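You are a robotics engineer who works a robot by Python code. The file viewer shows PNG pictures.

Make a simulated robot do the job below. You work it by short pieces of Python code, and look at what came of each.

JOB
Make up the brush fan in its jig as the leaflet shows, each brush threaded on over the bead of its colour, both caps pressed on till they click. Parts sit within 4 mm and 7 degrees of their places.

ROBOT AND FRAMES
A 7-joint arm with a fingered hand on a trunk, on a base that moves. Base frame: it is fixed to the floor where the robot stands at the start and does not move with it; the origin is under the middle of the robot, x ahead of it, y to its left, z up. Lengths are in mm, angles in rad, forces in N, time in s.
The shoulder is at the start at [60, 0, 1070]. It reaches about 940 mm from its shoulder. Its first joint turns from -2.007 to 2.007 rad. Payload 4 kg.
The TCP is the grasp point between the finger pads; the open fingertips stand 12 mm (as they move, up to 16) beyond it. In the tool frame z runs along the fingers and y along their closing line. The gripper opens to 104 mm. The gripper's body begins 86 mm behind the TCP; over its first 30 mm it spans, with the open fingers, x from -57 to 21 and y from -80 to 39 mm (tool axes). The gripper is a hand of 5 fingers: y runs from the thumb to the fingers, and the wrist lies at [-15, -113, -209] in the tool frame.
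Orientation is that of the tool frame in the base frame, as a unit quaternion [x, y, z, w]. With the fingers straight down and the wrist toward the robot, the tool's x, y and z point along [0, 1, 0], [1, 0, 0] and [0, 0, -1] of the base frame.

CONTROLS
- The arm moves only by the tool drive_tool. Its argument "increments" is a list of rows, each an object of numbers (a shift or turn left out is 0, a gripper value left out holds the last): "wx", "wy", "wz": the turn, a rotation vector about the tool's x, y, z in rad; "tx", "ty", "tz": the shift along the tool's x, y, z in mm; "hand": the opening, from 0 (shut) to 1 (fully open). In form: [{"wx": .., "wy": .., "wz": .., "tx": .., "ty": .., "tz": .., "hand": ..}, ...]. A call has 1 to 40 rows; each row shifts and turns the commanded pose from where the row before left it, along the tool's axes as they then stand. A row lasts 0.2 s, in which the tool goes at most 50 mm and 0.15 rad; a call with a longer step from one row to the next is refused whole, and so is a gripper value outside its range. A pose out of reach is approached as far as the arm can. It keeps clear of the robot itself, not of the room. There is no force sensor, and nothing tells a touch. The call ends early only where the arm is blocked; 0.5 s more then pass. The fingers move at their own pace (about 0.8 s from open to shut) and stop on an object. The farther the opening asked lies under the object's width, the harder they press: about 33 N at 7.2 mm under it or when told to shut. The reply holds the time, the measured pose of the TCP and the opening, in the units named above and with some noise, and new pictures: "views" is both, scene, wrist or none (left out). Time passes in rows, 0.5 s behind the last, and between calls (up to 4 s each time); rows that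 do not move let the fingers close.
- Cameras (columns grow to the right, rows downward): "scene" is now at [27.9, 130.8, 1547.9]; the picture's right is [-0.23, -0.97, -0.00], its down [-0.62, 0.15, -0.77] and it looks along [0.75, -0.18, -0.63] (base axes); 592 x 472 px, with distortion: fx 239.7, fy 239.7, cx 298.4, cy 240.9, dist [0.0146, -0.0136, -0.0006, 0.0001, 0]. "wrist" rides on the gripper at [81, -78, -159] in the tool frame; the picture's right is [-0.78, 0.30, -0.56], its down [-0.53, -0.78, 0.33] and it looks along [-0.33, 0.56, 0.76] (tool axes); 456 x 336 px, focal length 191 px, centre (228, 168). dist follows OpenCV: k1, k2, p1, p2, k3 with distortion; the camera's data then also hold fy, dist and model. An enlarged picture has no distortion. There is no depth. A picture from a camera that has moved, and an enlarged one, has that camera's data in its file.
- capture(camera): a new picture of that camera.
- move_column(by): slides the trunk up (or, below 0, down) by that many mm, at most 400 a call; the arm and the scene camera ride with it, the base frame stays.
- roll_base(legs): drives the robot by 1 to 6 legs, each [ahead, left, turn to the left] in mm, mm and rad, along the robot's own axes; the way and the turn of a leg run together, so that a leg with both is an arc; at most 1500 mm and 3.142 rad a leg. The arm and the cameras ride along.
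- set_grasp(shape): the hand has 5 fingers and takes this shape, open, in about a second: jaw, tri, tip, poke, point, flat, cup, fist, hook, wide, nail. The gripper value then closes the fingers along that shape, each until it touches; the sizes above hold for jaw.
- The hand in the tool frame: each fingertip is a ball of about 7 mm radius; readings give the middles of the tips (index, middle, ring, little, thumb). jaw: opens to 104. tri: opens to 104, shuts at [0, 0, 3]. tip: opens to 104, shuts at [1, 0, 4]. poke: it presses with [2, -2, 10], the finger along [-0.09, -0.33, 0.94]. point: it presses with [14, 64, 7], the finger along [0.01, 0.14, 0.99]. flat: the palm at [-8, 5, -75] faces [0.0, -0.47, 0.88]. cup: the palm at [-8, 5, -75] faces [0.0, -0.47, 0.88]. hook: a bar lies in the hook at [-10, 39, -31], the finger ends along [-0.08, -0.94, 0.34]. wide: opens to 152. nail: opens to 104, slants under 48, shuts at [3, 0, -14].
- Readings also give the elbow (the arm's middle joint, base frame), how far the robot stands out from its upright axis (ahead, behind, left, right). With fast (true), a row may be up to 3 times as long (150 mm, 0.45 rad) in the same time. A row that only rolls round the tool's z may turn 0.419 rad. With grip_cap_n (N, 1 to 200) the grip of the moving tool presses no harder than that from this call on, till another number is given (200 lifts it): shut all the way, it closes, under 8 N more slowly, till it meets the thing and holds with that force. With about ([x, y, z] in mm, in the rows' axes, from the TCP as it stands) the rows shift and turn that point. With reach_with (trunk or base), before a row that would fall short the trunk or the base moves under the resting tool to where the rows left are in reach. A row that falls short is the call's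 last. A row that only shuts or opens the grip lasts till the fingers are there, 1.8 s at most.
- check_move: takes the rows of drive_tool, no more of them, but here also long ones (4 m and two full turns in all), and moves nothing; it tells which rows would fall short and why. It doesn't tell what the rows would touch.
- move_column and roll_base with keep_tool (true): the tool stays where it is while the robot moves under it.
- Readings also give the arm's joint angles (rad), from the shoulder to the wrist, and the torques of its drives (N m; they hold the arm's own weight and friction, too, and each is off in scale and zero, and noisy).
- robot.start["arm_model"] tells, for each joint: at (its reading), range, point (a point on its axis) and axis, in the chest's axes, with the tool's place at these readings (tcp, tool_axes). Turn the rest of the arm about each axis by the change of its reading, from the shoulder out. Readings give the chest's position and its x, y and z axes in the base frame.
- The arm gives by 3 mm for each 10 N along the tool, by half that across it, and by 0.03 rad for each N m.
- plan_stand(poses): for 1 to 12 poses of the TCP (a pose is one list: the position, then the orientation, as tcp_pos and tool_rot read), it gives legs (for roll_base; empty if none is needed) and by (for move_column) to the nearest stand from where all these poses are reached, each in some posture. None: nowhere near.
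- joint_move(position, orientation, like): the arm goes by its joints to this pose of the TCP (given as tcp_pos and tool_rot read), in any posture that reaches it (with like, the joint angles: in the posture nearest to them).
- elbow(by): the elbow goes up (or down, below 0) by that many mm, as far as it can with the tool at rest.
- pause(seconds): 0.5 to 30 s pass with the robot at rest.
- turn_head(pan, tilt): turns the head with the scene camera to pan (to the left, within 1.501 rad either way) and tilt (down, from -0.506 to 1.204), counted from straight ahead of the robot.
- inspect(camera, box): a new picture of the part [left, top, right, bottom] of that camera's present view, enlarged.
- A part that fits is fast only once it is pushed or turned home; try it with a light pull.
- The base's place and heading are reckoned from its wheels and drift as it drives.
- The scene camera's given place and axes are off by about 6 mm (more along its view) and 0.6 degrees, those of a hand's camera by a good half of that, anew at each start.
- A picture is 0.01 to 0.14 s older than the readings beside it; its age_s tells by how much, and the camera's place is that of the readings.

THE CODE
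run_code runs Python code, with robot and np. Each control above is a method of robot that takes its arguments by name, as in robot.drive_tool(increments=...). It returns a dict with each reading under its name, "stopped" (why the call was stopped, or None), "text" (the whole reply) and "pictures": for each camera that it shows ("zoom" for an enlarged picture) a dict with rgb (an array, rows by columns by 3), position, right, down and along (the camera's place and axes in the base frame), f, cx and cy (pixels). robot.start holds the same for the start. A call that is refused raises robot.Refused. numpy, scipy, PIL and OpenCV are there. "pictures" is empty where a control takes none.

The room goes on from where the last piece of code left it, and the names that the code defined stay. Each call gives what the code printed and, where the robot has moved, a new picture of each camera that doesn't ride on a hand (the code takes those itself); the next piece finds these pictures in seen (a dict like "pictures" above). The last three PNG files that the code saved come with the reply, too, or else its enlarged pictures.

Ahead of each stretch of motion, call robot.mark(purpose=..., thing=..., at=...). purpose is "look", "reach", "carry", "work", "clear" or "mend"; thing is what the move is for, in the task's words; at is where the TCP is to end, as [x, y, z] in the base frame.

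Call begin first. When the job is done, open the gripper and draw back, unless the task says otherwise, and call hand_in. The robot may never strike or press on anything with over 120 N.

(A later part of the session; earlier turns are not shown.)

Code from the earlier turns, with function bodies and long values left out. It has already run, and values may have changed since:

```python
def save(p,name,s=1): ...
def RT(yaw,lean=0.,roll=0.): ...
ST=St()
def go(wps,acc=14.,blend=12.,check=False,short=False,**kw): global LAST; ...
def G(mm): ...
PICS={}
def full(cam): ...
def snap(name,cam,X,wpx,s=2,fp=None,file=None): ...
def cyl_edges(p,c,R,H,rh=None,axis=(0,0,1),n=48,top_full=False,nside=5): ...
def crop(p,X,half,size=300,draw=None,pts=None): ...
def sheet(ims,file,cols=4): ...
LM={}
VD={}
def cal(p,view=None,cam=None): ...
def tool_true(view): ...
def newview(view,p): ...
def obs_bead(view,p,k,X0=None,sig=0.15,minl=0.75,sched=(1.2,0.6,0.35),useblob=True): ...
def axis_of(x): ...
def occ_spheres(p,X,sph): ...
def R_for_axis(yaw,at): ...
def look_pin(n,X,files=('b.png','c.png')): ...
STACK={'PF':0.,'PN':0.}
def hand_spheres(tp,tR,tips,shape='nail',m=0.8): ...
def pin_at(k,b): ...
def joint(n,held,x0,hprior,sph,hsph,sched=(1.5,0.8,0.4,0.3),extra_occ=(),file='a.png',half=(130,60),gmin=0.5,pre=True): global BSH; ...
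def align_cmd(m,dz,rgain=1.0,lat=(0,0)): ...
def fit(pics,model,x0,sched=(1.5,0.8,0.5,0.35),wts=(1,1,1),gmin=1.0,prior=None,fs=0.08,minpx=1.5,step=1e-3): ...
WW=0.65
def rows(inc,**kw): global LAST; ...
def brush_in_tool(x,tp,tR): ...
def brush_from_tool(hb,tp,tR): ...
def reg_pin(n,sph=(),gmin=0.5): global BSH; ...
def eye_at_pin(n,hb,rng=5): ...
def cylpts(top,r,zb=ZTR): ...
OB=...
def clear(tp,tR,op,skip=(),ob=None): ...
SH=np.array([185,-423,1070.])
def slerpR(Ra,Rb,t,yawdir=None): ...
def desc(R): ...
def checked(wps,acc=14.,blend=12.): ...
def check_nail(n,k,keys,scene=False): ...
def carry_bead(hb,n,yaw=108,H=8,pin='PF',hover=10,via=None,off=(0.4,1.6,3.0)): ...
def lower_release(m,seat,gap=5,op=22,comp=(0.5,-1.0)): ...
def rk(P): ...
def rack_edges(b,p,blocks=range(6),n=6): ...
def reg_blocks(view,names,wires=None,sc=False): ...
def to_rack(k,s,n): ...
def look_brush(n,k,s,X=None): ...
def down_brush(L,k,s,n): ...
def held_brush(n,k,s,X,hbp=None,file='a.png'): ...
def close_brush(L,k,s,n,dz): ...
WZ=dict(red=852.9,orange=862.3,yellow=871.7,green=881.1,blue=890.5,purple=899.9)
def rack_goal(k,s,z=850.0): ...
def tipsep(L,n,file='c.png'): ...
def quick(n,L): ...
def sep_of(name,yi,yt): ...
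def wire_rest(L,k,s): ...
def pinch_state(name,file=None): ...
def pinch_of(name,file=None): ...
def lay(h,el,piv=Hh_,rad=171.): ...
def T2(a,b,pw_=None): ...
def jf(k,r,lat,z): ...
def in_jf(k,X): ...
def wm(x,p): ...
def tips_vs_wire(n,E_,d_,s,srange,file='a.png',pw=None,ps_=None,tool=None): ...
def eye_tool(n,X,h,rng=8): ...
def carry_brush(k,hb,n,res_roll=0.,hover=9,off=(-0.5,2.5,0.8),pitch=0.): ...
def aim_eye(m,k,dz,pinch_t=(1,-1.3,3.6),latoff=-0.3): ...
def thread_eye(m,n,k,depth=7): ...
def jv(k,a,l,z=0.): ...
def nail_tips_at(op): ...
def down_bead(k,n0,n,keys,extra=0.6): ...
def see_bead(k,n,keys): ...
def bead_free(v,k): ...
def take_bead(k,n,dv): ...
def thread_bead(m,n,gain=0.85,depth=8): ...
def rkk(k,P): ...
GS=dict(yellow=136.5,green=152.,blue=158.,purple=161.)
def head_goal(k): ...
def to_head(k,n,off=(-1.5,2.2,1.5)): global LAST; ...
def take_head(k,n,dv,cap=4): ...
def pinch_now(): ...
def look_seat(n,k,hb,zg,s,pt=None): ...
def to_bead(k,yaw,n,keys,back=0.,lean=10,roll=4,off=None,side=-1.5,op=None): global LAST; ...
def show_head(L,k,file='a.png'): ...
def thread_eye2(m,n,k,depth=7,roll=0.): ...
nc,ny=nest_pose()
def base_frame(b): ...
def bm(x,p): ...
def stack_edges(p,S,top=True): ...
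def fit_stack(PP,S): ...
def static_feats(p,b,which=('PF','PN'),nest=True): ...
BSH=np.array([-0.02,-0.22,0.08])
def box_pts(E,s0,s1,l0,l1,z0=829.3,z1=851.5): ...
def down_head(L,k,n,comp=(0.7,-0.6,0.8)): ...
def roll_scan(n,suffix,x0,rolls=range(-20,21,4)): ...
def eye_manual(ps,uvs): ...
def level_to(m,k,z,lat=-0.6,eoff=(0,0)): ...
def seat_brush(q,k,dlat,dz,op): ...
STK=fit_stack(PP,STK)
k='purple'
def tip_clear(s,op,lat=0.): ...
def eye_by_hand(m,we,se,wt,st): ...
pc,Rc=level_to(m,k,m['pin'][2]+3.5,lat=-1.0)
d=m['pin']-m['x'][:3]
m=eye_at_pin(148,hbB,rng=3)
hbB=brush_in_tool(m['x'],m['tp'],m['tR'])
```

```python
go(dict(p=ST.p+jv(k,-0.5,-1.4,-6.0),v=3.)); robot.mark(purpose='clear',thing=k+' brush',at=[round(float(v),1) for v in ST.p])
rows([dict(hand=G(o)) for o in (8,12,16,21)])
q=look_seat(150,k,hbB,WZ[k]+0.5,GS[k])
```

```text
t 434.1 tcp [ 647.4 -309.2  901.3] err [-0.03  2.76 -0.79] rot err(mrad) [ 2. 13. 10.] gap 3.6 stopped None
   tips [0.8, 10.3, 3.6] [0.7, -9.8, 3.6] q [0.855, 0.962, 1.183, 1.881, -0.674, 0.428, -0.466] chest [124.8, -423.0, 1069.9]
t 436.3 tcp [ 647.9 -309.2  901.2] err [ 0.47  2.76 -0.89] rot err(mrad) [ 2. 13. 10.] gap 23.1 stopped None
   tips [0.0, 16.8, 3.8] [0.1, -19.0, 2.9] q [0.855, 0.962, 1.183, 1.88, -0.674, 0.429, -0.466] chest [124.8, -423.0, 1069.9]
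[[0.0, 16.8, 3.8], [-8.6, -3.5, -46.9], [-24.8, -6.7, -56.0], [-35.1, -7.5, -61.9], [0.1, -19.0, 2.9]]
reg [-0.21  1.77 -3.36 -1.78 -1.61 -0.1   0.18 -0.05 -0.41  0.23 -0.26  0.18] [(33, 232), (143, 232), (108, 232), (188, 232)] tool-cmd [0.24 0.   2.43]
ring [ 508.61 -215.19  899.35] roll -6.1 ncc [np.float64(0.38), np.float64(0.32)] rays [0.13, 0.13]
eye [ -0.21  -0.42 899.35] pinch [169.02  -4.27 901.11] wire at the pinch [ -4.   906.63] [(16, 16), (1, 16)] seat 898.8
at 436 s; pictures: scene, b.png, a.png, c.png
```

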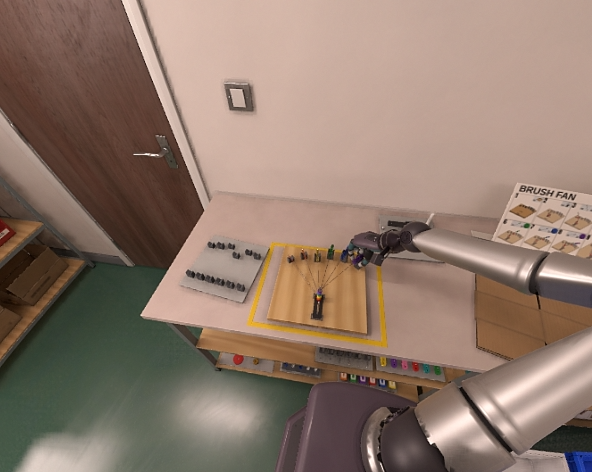

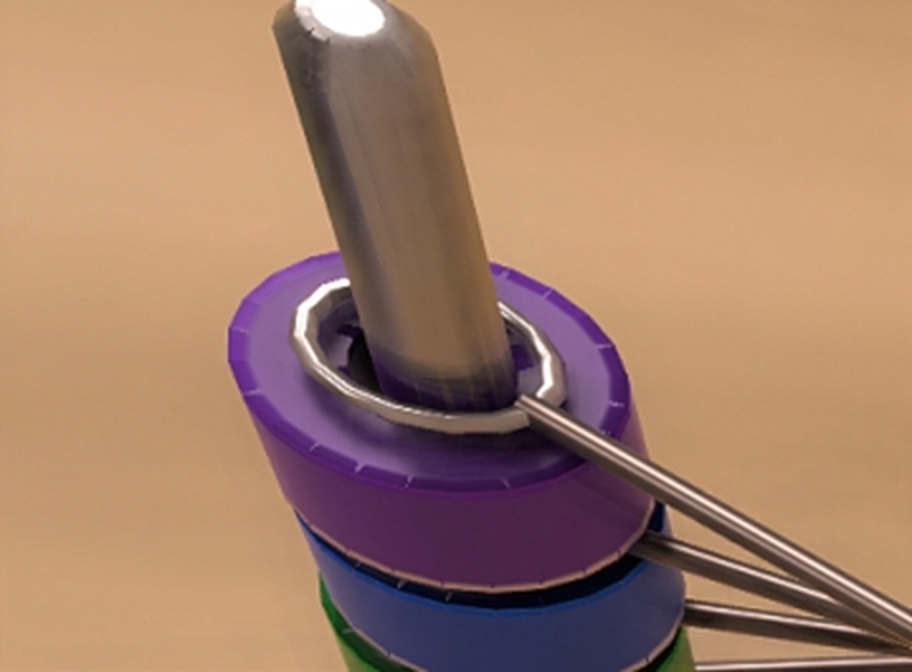

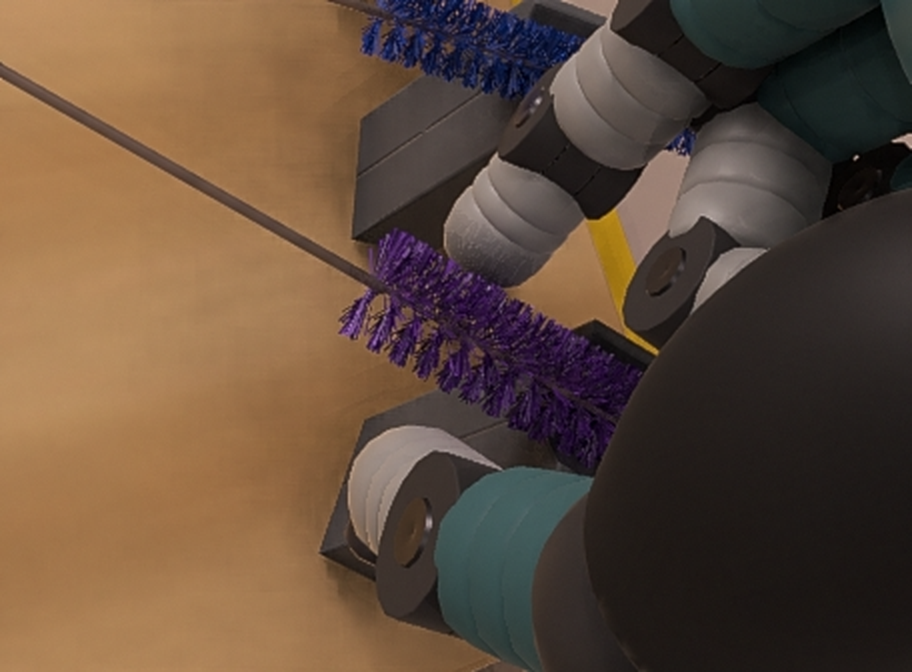

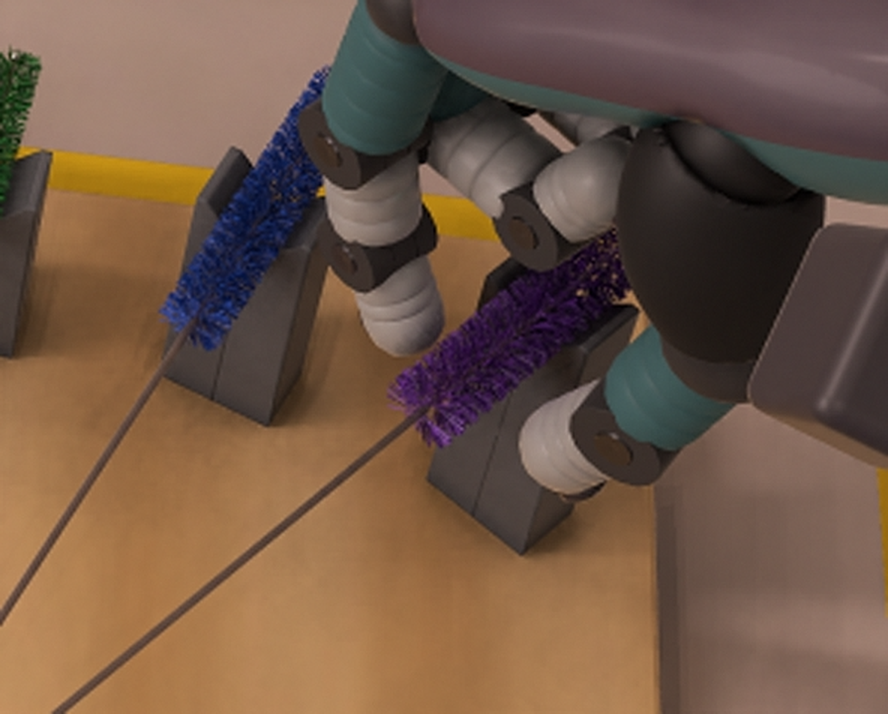

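```python
ps,tp,tR,fix=reg_pin(150); x=q['x']; s=GS[k]
pw,ps_=fix(cal(PICS['w150_h'],'w150')),fix(cal(PICS['s150_h'],'s150'))
def wm(v,p):
    r=np.linspace(s-50,s-20,16); X=np.array([jf(k,q_,v[0]*q_/s,x[2]+(v[1]-x[2])*q_/s) for q_ in r]); return X,np.tile((X[-1]-X[0])/30,(16,1)),np.ones(16),np.full(16,WW)
v,inf=fit([pw,ps_],wm,[0,899.],sched=(2.5,1.5,0.7,0.4),gmin=0.4); print(v,inf['per'])
print(roll_scan(150,'g',brush_from_tool(brush_in_tool(x,tp,tR),*tool_true('w150'))))
print(OB.keys(), OB['tube'].min(0),OB['tube'].max(0))
print([n_ for n_ in PICS if 'leaf' in n_.lower()])
```

```text
reg [-0.21  1.77 -3.36 -1.78 -1.6  -0.1   0.18 -0.05 -0.41  0.23 -0.26  0.18] [(33, 232), (143, 232), (108, 232), (188, 232)] tool-cmd [0.24 0.   2.43]
[  0.83 897.77] [(16, 16), (16, 16)]
[(-20, np.float64(0.339)), (-16, np.float64(0.349)), (-12, np.float64(0.362)), (-8, np.float64(0.37)), (-4, np.float64(0.371)), (0, np.float64(0.367)), (4, np.float64(0.362)), (8, np.float64(0.359)), (12, np.float64(0.358)), (16, np.float64(0.36)), (20, np.float64(0.364))]
-4
dict_keys(['plate', 'rail1', 'rail2', 'rails3', 'ring', 'tube', 'cap1', 'cap2', 'black']) [ 954.7  -580.9   829.29] [ 966.7 -568.9  893.8]
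[]
at 436 s; pictures: none, as the robot has not moved
```

```python
STACK['PF']+=1.3
PP=[]
for n in (148,149,150):
    ps,tp,tR,fix=reg_pin(n); PP+= [ps[2],ps[3]]
STK=fit_stack(PP,STK)
LM['tube']=np.array([960.7,-574.9,893.8]); TP=np.array([0.4,-0.3,3.4])
Ro=RT(-2,0,0); g=LM['tube']-[0,0,11]-Ro@TP; off=np.array([1.0,4.5,-3.0]); hov=g-off+[0,0,34]; R0=ST.R.copy(); p0=ST.p.copy()
print(np.linalg.norm(hov+Ro@[-15,-113,-209]-SH))
f=lambda t:(p0*(1-t)+hov*t)[:2]
wps=[dict(p=p0-R0[:,2]*4+R0[:,1]*1.5,v=6.,hand=G(24)),dict(p=p0-R0[:,2]*28+R0[:,1]*1.5,v=18.),dict(p=np.r_[f(0.1),950],R=slerpR(R0,Ro,0.12)),dict(p=np.r_[f(0.55),958],R=slerpR(R0,Ro,0.7)),dict(p=np.r_[f(0.93),940],R=Ro),dict(p=hov,v=25.)]
if checked(wps+[dict(p=g-off)],blend=8):
    robot.mark(purpose='reach',thing='white tube',at=[round(float(v),1) for v in g]); go(wps,blend=8)
    fw=full('wrist'); a=snap('w151_g','wrist',LM['tube']-[0,0,25],110,fp=fw,file='b.png'); newview('w151',a); save(fw,'a.png',2)
    snap('s151_j','scene',[590,-200,860],110,file='c.png',s=1.5)
```

```text
reg [ 0.12  2.31 -2.95 -2.77 -4.53  1.09  0.06 -0.21 -0.28  0.34 -0.21  0.12] [(31, 232), (137, 232), (105, 232), (196, 232)] tool-cmd [ 2.21  2.1  14.87]
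reg [ 0.02  2.55 -2.53 -5.83 -2.83  0.34  0.06 -0.21 -0.12  0.26 -0.22  0.14] [(38, 232), (138, 232), (102, 232), (198, 232)] tool-cmd [1.54 1.   8.48]
reg [-0.23  1.84 -3.45 -1.91 -1.62 -0.05  0.19 -0.05 -0.42  0.23 -0.27  0.17] [(33, 232), (143, 232), (108, 232), (187, 232)] tool-cmd [ 0.25 -0.08  2.51]
[[ -0.28   0.04 852.2 ]
 [ -0.43   0.39 861.6 ]
 [ -0.1   -0.   871.  ]
 [ -0.32   0.45 879.67]
 [ -0.05   0.22 889.08]
 [ -0.4   -0.03 898.3 ]] [(58, 64), (56, 64), (58, 64), (59, 64), (57, 64), (56, 64)]
685.3236407815863
16 rows: every row is in reach
t 439.9 tcp [ 961.  -573.6  919. ] err [ 1.01  6.21 -4.2 ] rot err(mrad) [3. 8. 7.] gap 25.4 stopped None
   tips [-0.2, 18.9, 3.3] [0.1, -19.0, 2.9] q [0.375, 1.33, 0.7, 0.389, -0.604, 0.874, -0.119] chest [125.3, -422.9, 1069.1]
at 440 s; pictures: scene, b.png, a.png, c.png
```

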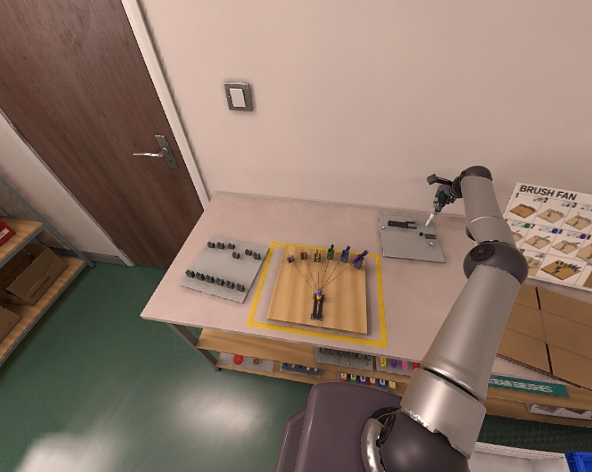

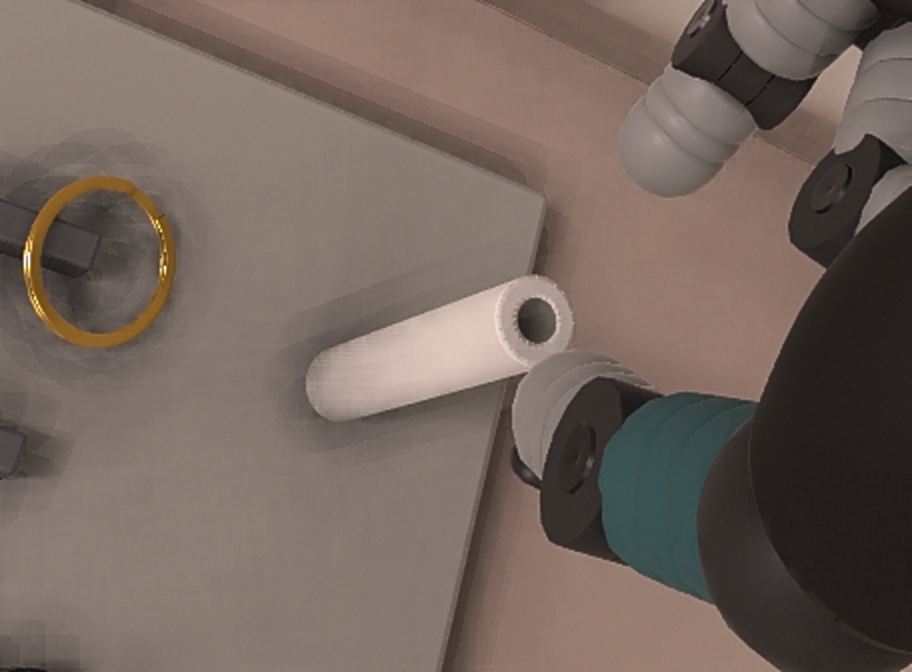

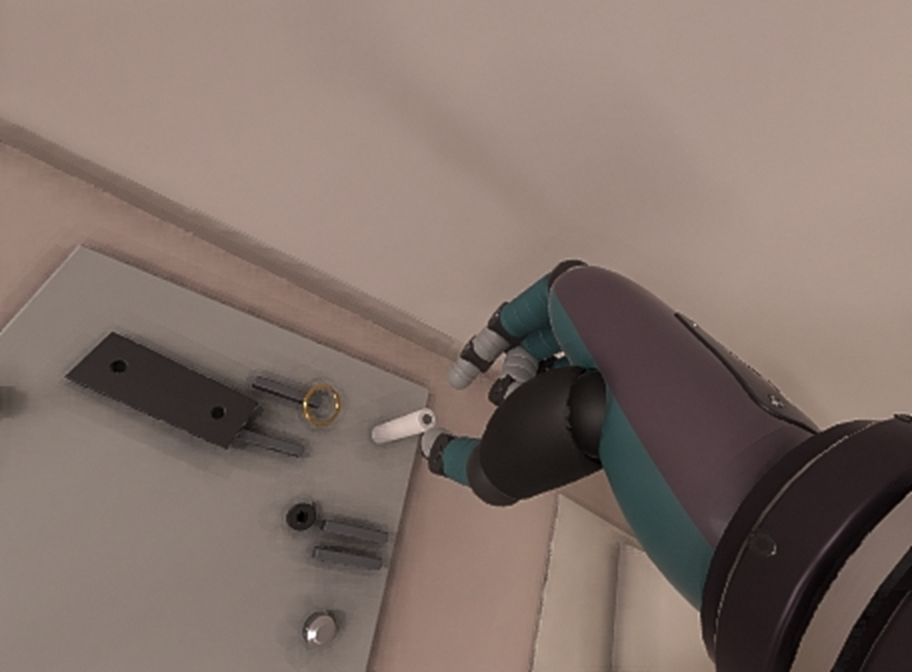

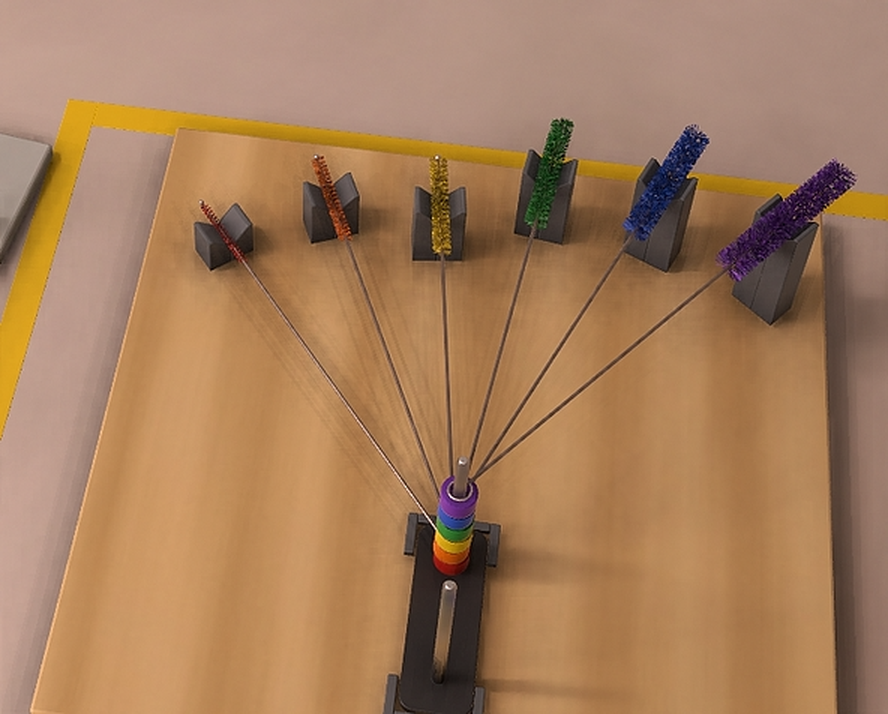

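```python
for nm,X,wp in (('ring',[959.5,-531.4,834.5],76),('plate',[931,-458,836],110),('black',LM['black'],76),('cap2',[854.2,-582.7,836],76)): snap('w151_'+nm,'wrist',X,wp,fp=fw)
sb=snap('s151_g','scene',LM['tube']-[0,0,20],45,file='c.png',s=1.5); newview('s151',sb)
TR,TH,TRH=6.,64.5,2.8
def tube_model(x,p,R=None,H=None):
    a=axis_of(x) if len(x)>=5 else np.array([0,0,1.]); X,T,L=cyl_edges(p,np.array(x[:3]),R or TR,H or TH,TRH,axis=a,n=36,nside=16); return X,T,np.ones(len(X))
def see_tube(v,name,x0):
    tp,tR=tool_true(v); q=cal(PICS[name],v); ft=np.array(PICS[name]['read']['fingertips']); sph=hand_spheres(tp,tR,(ft[0],ft[4]),shape='tip',m=1.5)
    def md(x,p): X,T,w=tube_model(x,p); return X,T,w*~occ_spheres(p,X,sph)
    x,inf=fit([q],md,x0,sched=(4,2,1,0.5),prior=lambda x:(x[2]-893.8)*0.3); x,inf=fit([q],md,x,sched=(0.5,0.3),prior=lambda x:(x[2]-893.8)*0.05)
    X,T,w=md(x,q); print('top',x,inf['per'],int(w.sum()),'in tool',tR.T@(x-tp),'up',tR.T@[0,0,1.]); return x,tp,tR,crop(q,x-[0,0,28],150,600,draw=X[w>0])
x,tp,tR,im=see_tube('w151','w151_g',LM['tube'])
print(obs_bead('w151',PICS['w151_black'],'black'),LM['black'])
qq=cal(PICS['w151_g'],'w151'); xx,inf=fit([qq],lambda y,p:tube_model(np.r_[y[:2],829.3+y[3]],p,R=y[2],H=y[3]),np.r_[x[:2],6,64.5],sched=(0.5,0.3)); print(xx,inf['per'])
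sheet([im],'a.png',1)
```

```text
top [ 959.97 -575.47  891.09] [(69, 86)] 78 in tool [-1.69 -1.18 27.06] up [ 0.   -0.01 -1.  ]
(array([ 898.38, -548.98,  837.24]), 74) [ 899.03 -549.77  837.29]
[ 959.53 -574.97    5.98   64.69] [(62, 86)]
at 440 s; pictures: c.png, a.png
```

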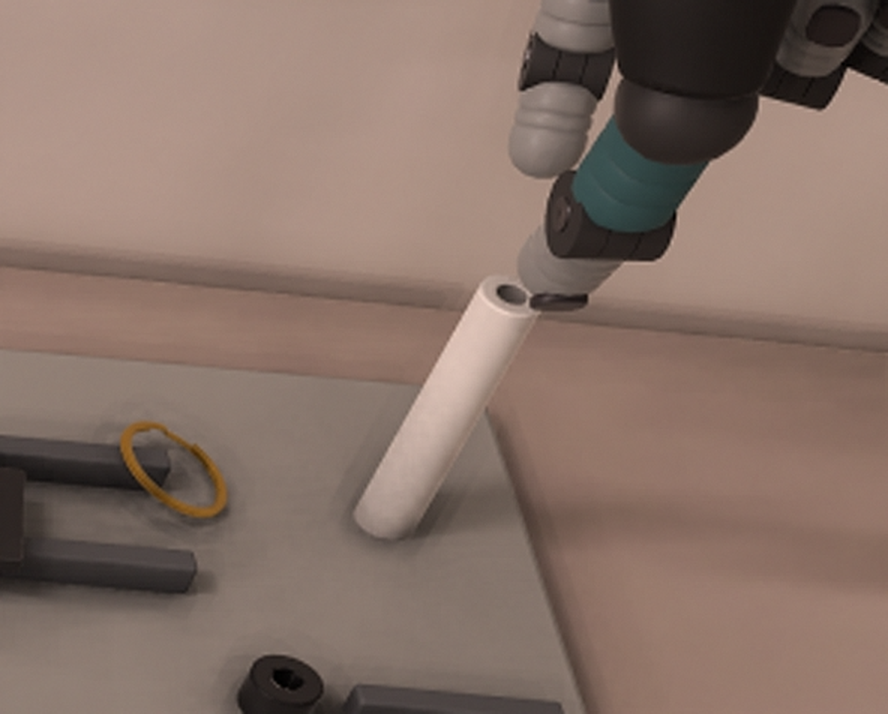

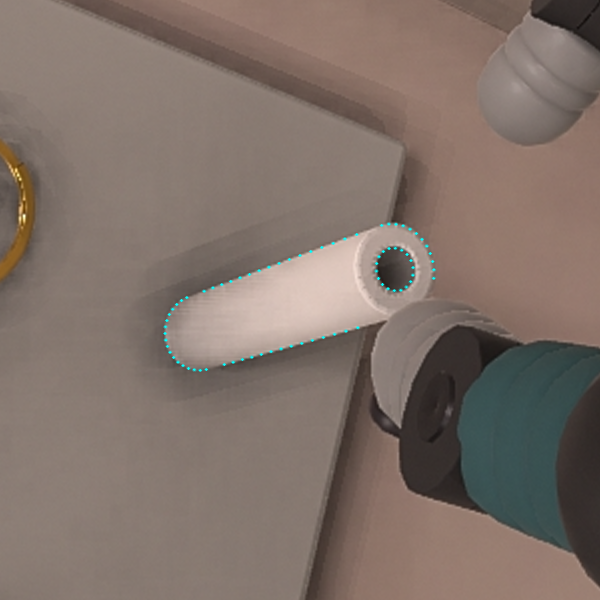

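```python
X=np.array([959.6,-575.0,893.8-11]); pc=ST.p+X-tR@TP-tp
go([dict(p=pc+[0,0,20],hand=G(21),v=10.),dict(p=pc,v=7.)],blend=3)
fw=full('wrist'); a=snap('w152_g','wrist',LM['tube']-[0,0,25],110,fp=fw,file='b.png'); newview('w152',a); sb=snap('s152_g','scene',LM['tube']-[0,0,20],45,file='c.png',s=1.5); newview('s152',sb)
x,tp,tR,im=see_tube('w152','w152_g',np.array([959.6,-575,893.8])); sheet([im],'a.png',1)
qq=cal(PICS['w152_g'],'w152'); xx,inf=fit([qq],lambda y,p:tube_model(np.r_[y[:2],893.8],p),x[:2],sched=(1,0.5,0.3)); print(xx,inf['per'],'to go',tR.T@(np.r_[xx,882.8]-tp)-TP)
```

```text
t 441.6 tcp [ 959.  -575.3  886.5] err [ 0.53  6.08 -4.75] rot err(mrad) [ 2. 10.  7.] gap 19.4 stopped None
   tips [-0.5, 18.0, 4.2] [-0.1, -17.5, 3.3] q [0.391, 1.354, 0.684, 0.443, -0.604, 0.805, -0.108] chest [125.3, -423.0, 1069.1]
top [ 961.69 -576.29  892.19] [(68, 86)] 79 in tool [-1.19  1.2  -4.36] up [-0.   -0.01 -1.  ]
[ 961.17 -575.75] [(78, 86)] to go [-1.06  1.03  1.64]
at 442 s; pictures: scene, b.png, c.png, a.png
```

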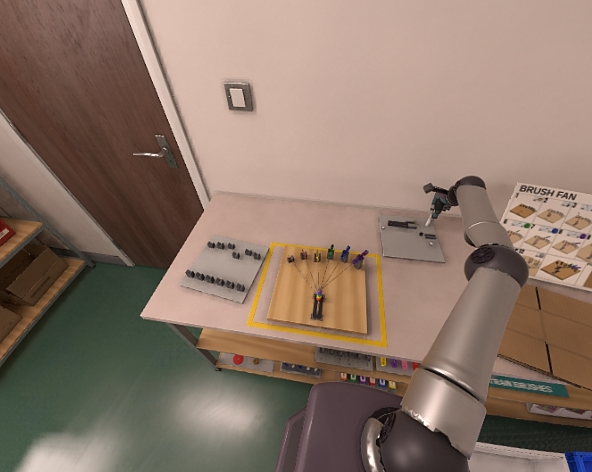

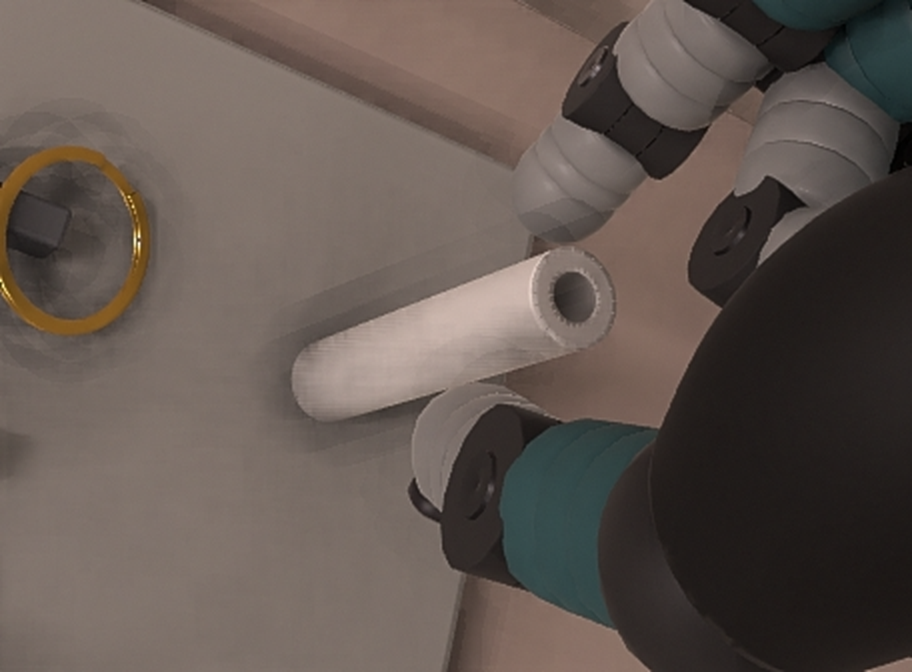

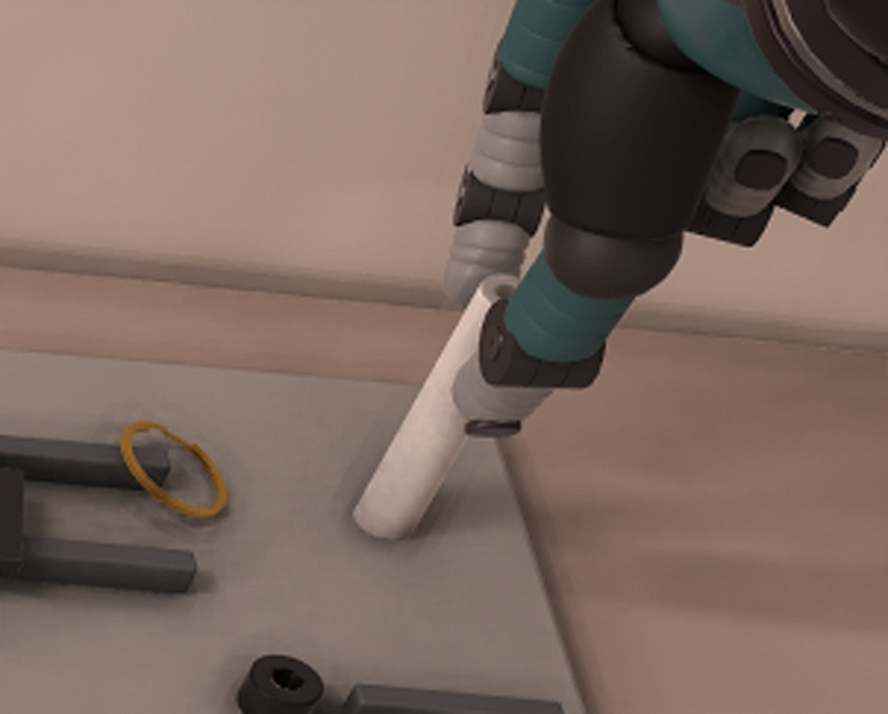

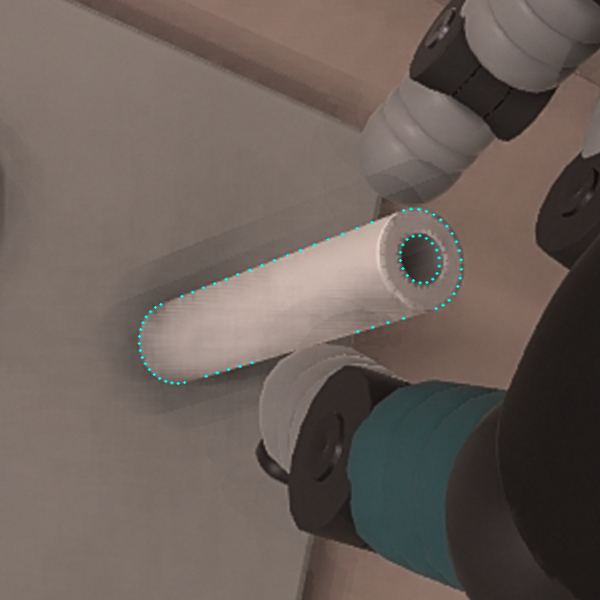

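```python
rows([dict(tx=-1.0,ty=1.1,tz=1.6),dict(hand=0.0)],grip_cap_n=5)
robot.mark(purpose='carry',thing='white tube',at=[459.5,-220.0,901.0])
go(dict(p=ST.p+[0,0,16],v=8.))
fw=full('wrist'); a=snap('w153_g','wrist',LM['tube']+[0,0,-9],110,fp=fw,file='b.png'); newview('w153',a); sb=snap('s153_g','scene',LM['tube']-[0,0,5],45,file='c.png',s=1.5); newview('s153',sb)
def held_tube(v,ct0,at0):
    tp,tR=tool_true(v); q=cal(PICS[v+'_g'],v); ft=np.array(PICS[v+'_g']['read']['fingertips']); sph=hand_spheres(tp,tR,(ft[0],ft[4]),shape='tip',m=1.5)
    c0=tp+tR@ct0; a0=tR@at0; x0=np.r_[c0,a0[:2]/a0[2]]
    def md(x,p): X,T,w=tube_model(x,p); return X,T,w*~occ_spheres(p,X,sph)
    x,inf=fit([q],md,x0,sched=(3,2,1,0.5,0.3),prior=lambda x:np.r_[(x[2]-c0[2])*0.3,(x[3:]-x0[3:])*0.3])
    X,T,w=md(x,q); ct,at=tR.T@(x[:3]-tp),tR.T@axis_of(x); print('top in tool',ct,'axis',at,'tilt',np.degrees(x[3:]),inf['per'],int(w.sum())); sheet([crop(q,x[:3]-[0,0,28],150,600,draw=X[w>0])],'a.png',1); return ct,at
hb=held_tube('w153',np.array([0.4,-0.3,-7.6]),np.array([0,0,-1.]))
```

```text
t 443.2 tcp [ 961.  -576.2  885.4] err [ 1.46  6.22 -4.25] rot err(mrad) [2. 7. 7.] gap 2.0 stopped None
   tips [1.1, 9.8, 4.8] [0.4, -11.6, 3.5] q [0.386, 1.365, 0.686, 0.421, -0.602, 0.812, -0.117] chest [125.2, -423.0, 1069.1]
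[[1.1, 9.8, 4.8], [-7.5, -2.9, -54.0], [-24.9, -6.7, -60.7], [-35.4, -6.7, -68.1], [0.4, -11.6, 3.5]]
t 444.9 tcp [ 960.1 -576.2  902.2] err [ 0.56  6.22 -3.45] rot err(mrad) [2. 7. 7.] gap 2.1 stopped None
   tips [1.1, 9.8, 4.8] [0.4, -11.6, 3.5] q [0.387, 1.342, 0.686, 0.421, -0.597, 0.834, -0.117] chest [125.3, -423.0, 1069.1]
top in tool [ 0.79 -0.27 -7.68] axis [-0.01  0.01 -1.  ] tilt [ 0.73 -0.36] [(70, 86)] 75
at 445 s; pictures: scene, b.png, c.png, a.png
```

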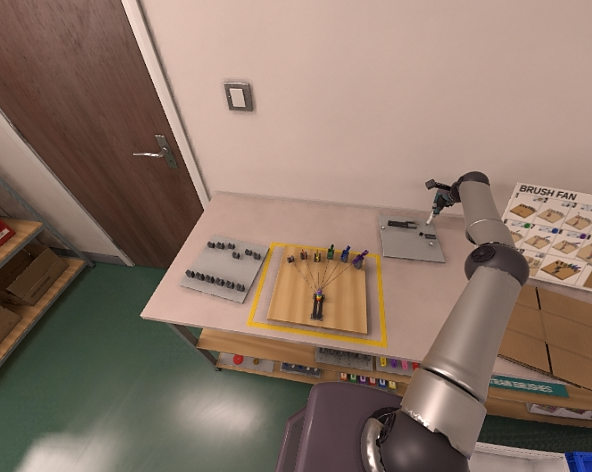

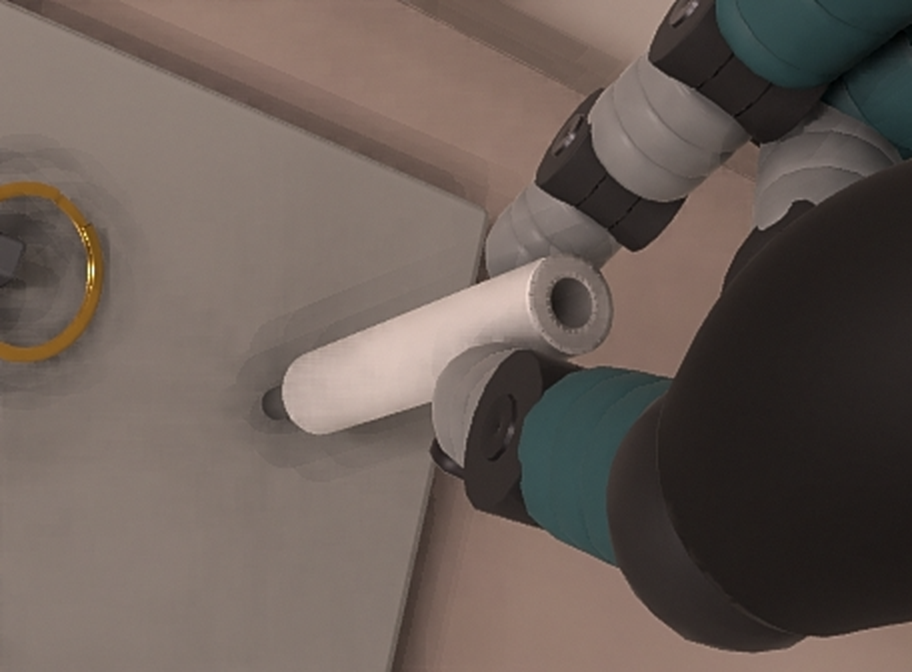

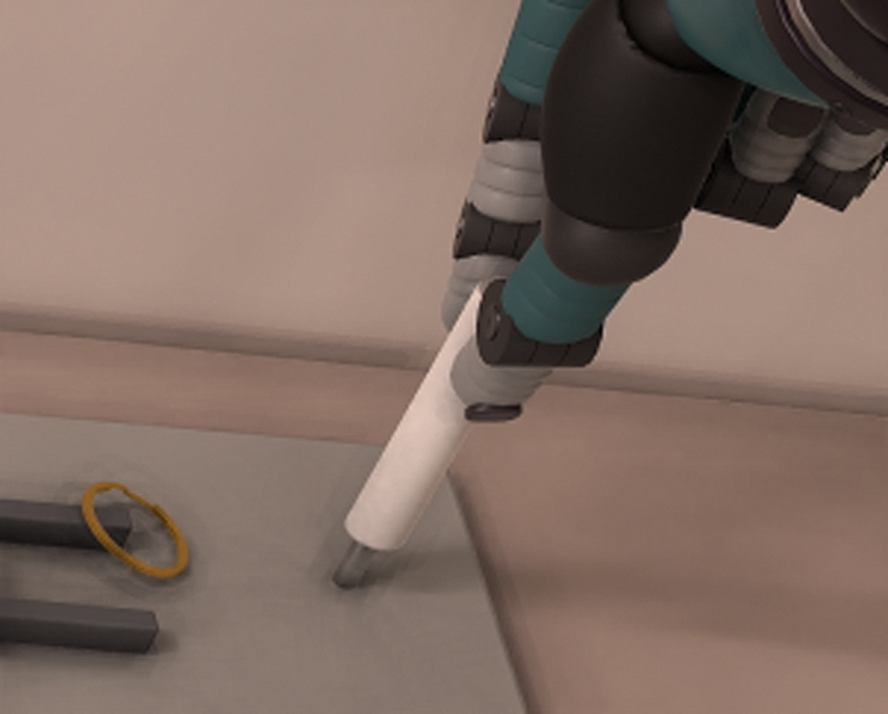

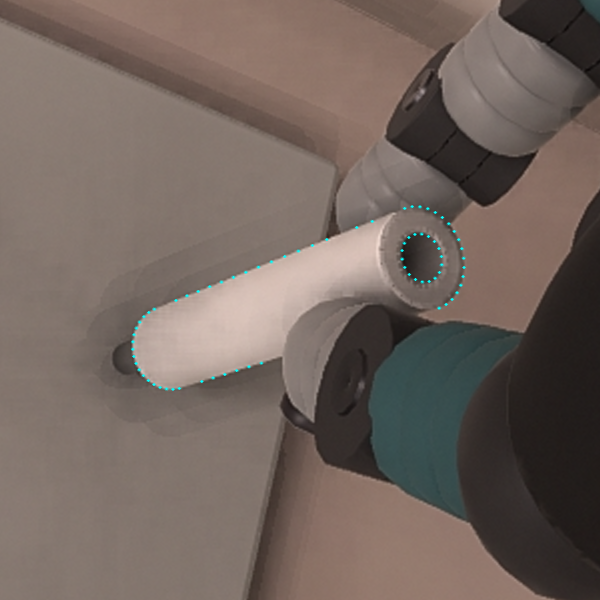

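```python
del OB['tube']
Rj=R_for_axis(108,hb[1]); P=pin_at('PN',BSH); off=np.array([-1.0,1.5,1.0]); pt=P+[0,0,9+TH]-Rj@hb[0]-off; R0=ST.R.copy(); p0=ST.p.copy(); f=lambda t:(p0*(1-t)+pt*t)[:2]
wps=[dict(p=p0+[0,0,52],v=14.),dict(p=np.r_[f(0.08),985],R=slerpR(R0,Rj,0.06)),dict(p=np.r_[f(0.5),1012],R=slerpR(R0,Rj,0.5)),dict(p=pt+[18,-16,16],R=slerpR(R0,Rj,0.97)),dict(p=pt,R=Rj,v=18.)]
def look_at(n,X,ww=60,ws=40,files=('b.png','c.png'),Xn=None):
    wv,sv='w%d'%n,'s%d'%n; fw=full('wrist'); fs=full('scene')
    a=snap(wv+'_g','wrist',X,ww,fp=fw,file=files[0]); b=snap(sv+'_g','scene',X,ws,fp=fs,file=files[1],s=1.5)
    snap(wv+'_n','wrist',nc+[0,0,25],130,fp=fw); snap(sv+'_n','scene',nc+[0,0,40],98,fp=fs); newview(wv,a); newview(sv,b)
if checked(wps+[dict(p=pt-[0,0,82])],blend=4):
    go(wps,blend=4); look_at(154,P+[0,0,30],ww=76,ws=56)
```

```text
26 rows: every row is in reach
t 450.9 tcp [ 460.4 -220.1  985.8] err [-0.75  1.24  0.14] rot err(mrad) [ 3. 10.  7.] gap 0.6 stopped None
   tips [1.1, 9.8, 4.8] [-0.6, -11.0, 3.2] q [0.864, 0.935, 1.623, 2.049, -0.414, 0.901, -1.009] chest [124.1, -423.6, 1069.7]
at 451 s; pictures: scene, b.png, c.png
```

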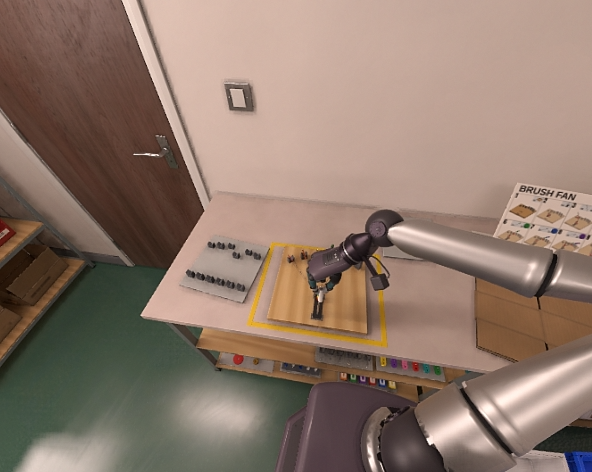

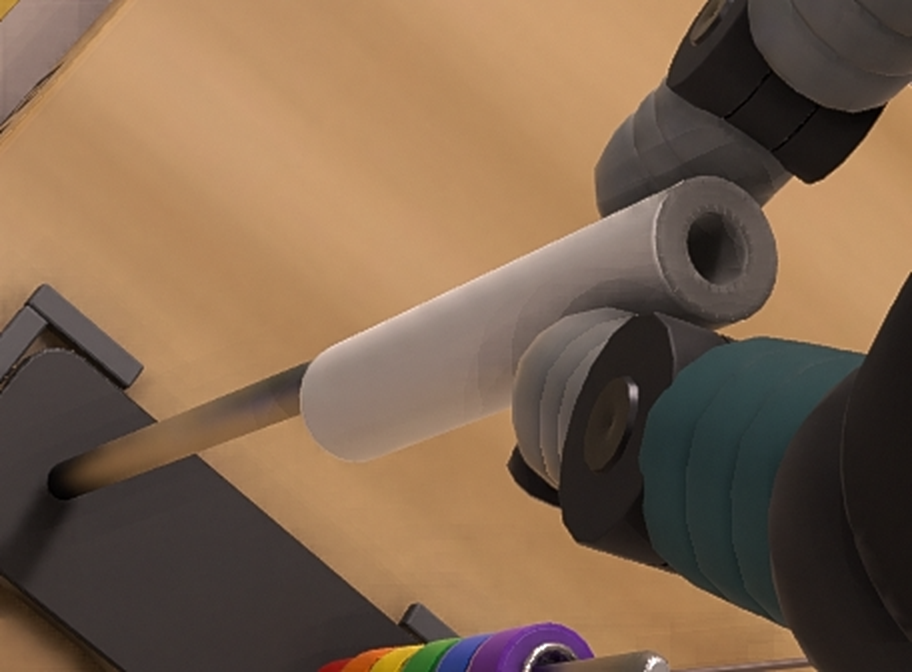

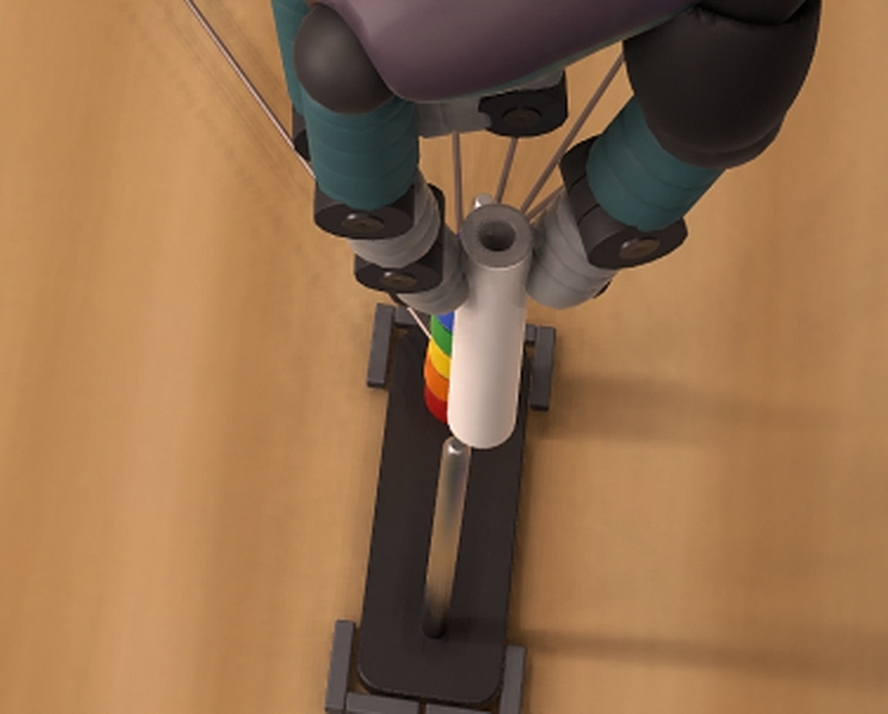

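```python
def tube_at_pin(n,hb,pin='PN',guess=None):
    wv='w%d'%n; VD[wv]=np.zeros(6); VD['s%d'%n]=np.zeros(6); tp,tR=tool_true(wv); ft=np.array(PICS[wv+'_g']['read']['fingertips']); sph=hand_spheres(tp,tR,(ft[0],ft[4]),shape='tip',m=1.0)
    c0=tp+tR@hb[0]; a0=tR@hb[1]
    if guess is not None:
        ps=[cal(PICS[wv+'_g'],wv),cal(PICS['s%d_g'%n],'s%d'%n)]; c0,_=eye_manual(ps,[np.array(guess[0])/2,np.array(guess[1])/1.5]); b0,_=eye_manual(ps,[np.array(guess[2])/2,np.array(guess[3])/1.5]); a0=(c0-b0)/np.linalg.norm(c0-b0); print(c0,b0)
    x0=np.r_[c0,a0[:2]/a0[2]]
    x,tpt,tRt=joint(n,tube_model,x0,lambda x,x0:np.r_[(x[:3]-x0[:3])*0.03,(x[3:]-x0[3:])*0.3],sph,[(c0-a0*TH*t,7) for t in np.linspace(0.05,0.95,9)],half=(170,110))
    a=axis_of(x); bot=x[:3]-a*TH; P=pin_at(pin,BSH)
    print('bottom - pin tip',bot-P,'tilt',np.degrees(x[3:]),'in tool',tRt.T@(x[:3]-tpt),tRt.T@a)
    return dict(top=x[:3],axis=a,bot=bot,pin=P,tp=tpt,tR=tRt,hb=(tRt.T@(x[:3]-tpt),tRt.T@a))
m=tube_at_pin(154,hb,guess=((716,250),(497,235),(349,403),(482,419)))
```

```text
[ 459.64 -222.61  995.2 ] [ 460.36 -224.27  930.88]
reg [ 0.16  0.81 -1.03  2.72  1.15 -2.19 -0.15 -0.15  0.54 -0.09 -0.3   0.2 ] [(94, 232), (132, 232), (142, 232), (120, 232)] held [(74, 86), (62, 86)] of [74, 72] med 0.041 tool-cmd [-0.48 -1.61  2.86]
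bottom - pin tip [ 1.72 -3.42  9.59] tilt [-1.    1.42] in tool [ 0.68  0.99 -6.36] [ 0.01  0.04 -1.  ]
at 451 s; pictures: a.png
```

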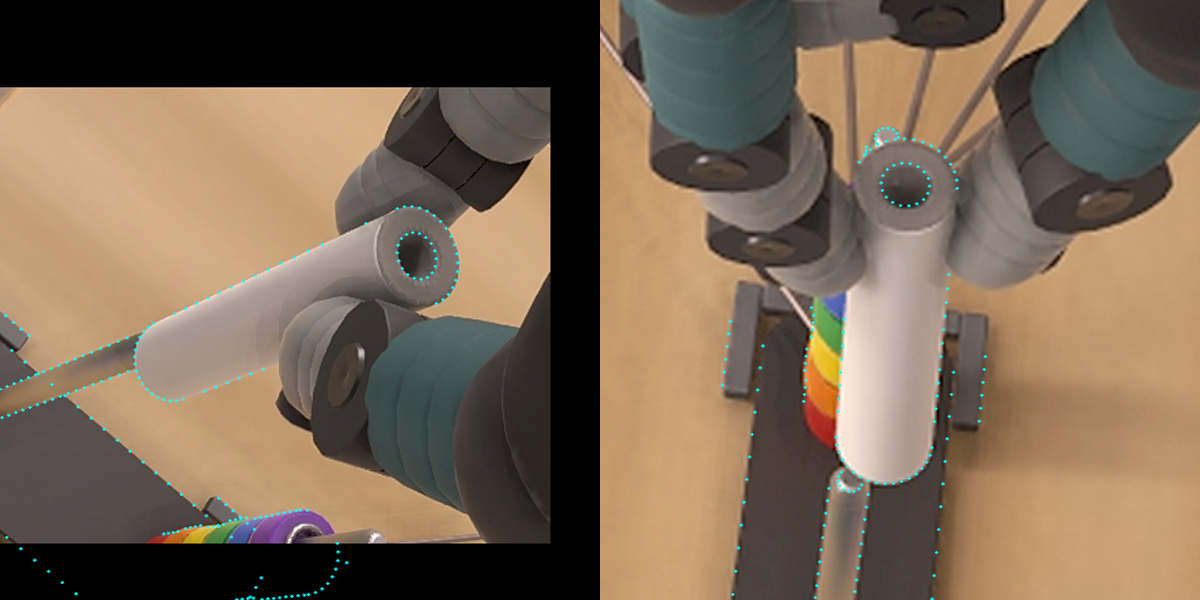

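```python
pc,Rc=align_cmd(m,3.0,rgain=1.0); go(dict(p=pc,R=Rc,v=8.)); look_at(155,m['pin']+[0,0,26],ww=76,ws=50); m=tube_at_pin(155,m['hb'])
```

```text
t 451.8 tcp [ 459.1 -218.8  979.2] err [-1.35  0.55  0.13] rot err(mrad) [-0. 10.  4.] gap 0.6 stopped None
   tips [1.1, 9.8, 4.8] [-0.6, -11.0, 3.2] q [0.852, 0.962, 1.6, 2.053, -0.414, 0.883, -1.018] chest [124.1, -423.5, 1069.7]
reg [-0.51  0.78 -0.35  3.38  0.69 -1.41  0.09 -0.19 -0.21  0.15 -0.27  0.18] [(97, 232), (135, 232), (139, 232), (125, 232)] held [(76, 86), (72, 86)] of [76, 73] med 0.037 tool-cmd [-0.44  0.65  0.78]
bottom - pin tip [-0.53  1.15  2.32] tilt [-0.06  0.11] in tool [ 1.38  0.25 -7.79] [ 0.01  0.04 -1.  ]
at 452 s; pictures: scene, b.png, c.png, a.png
```

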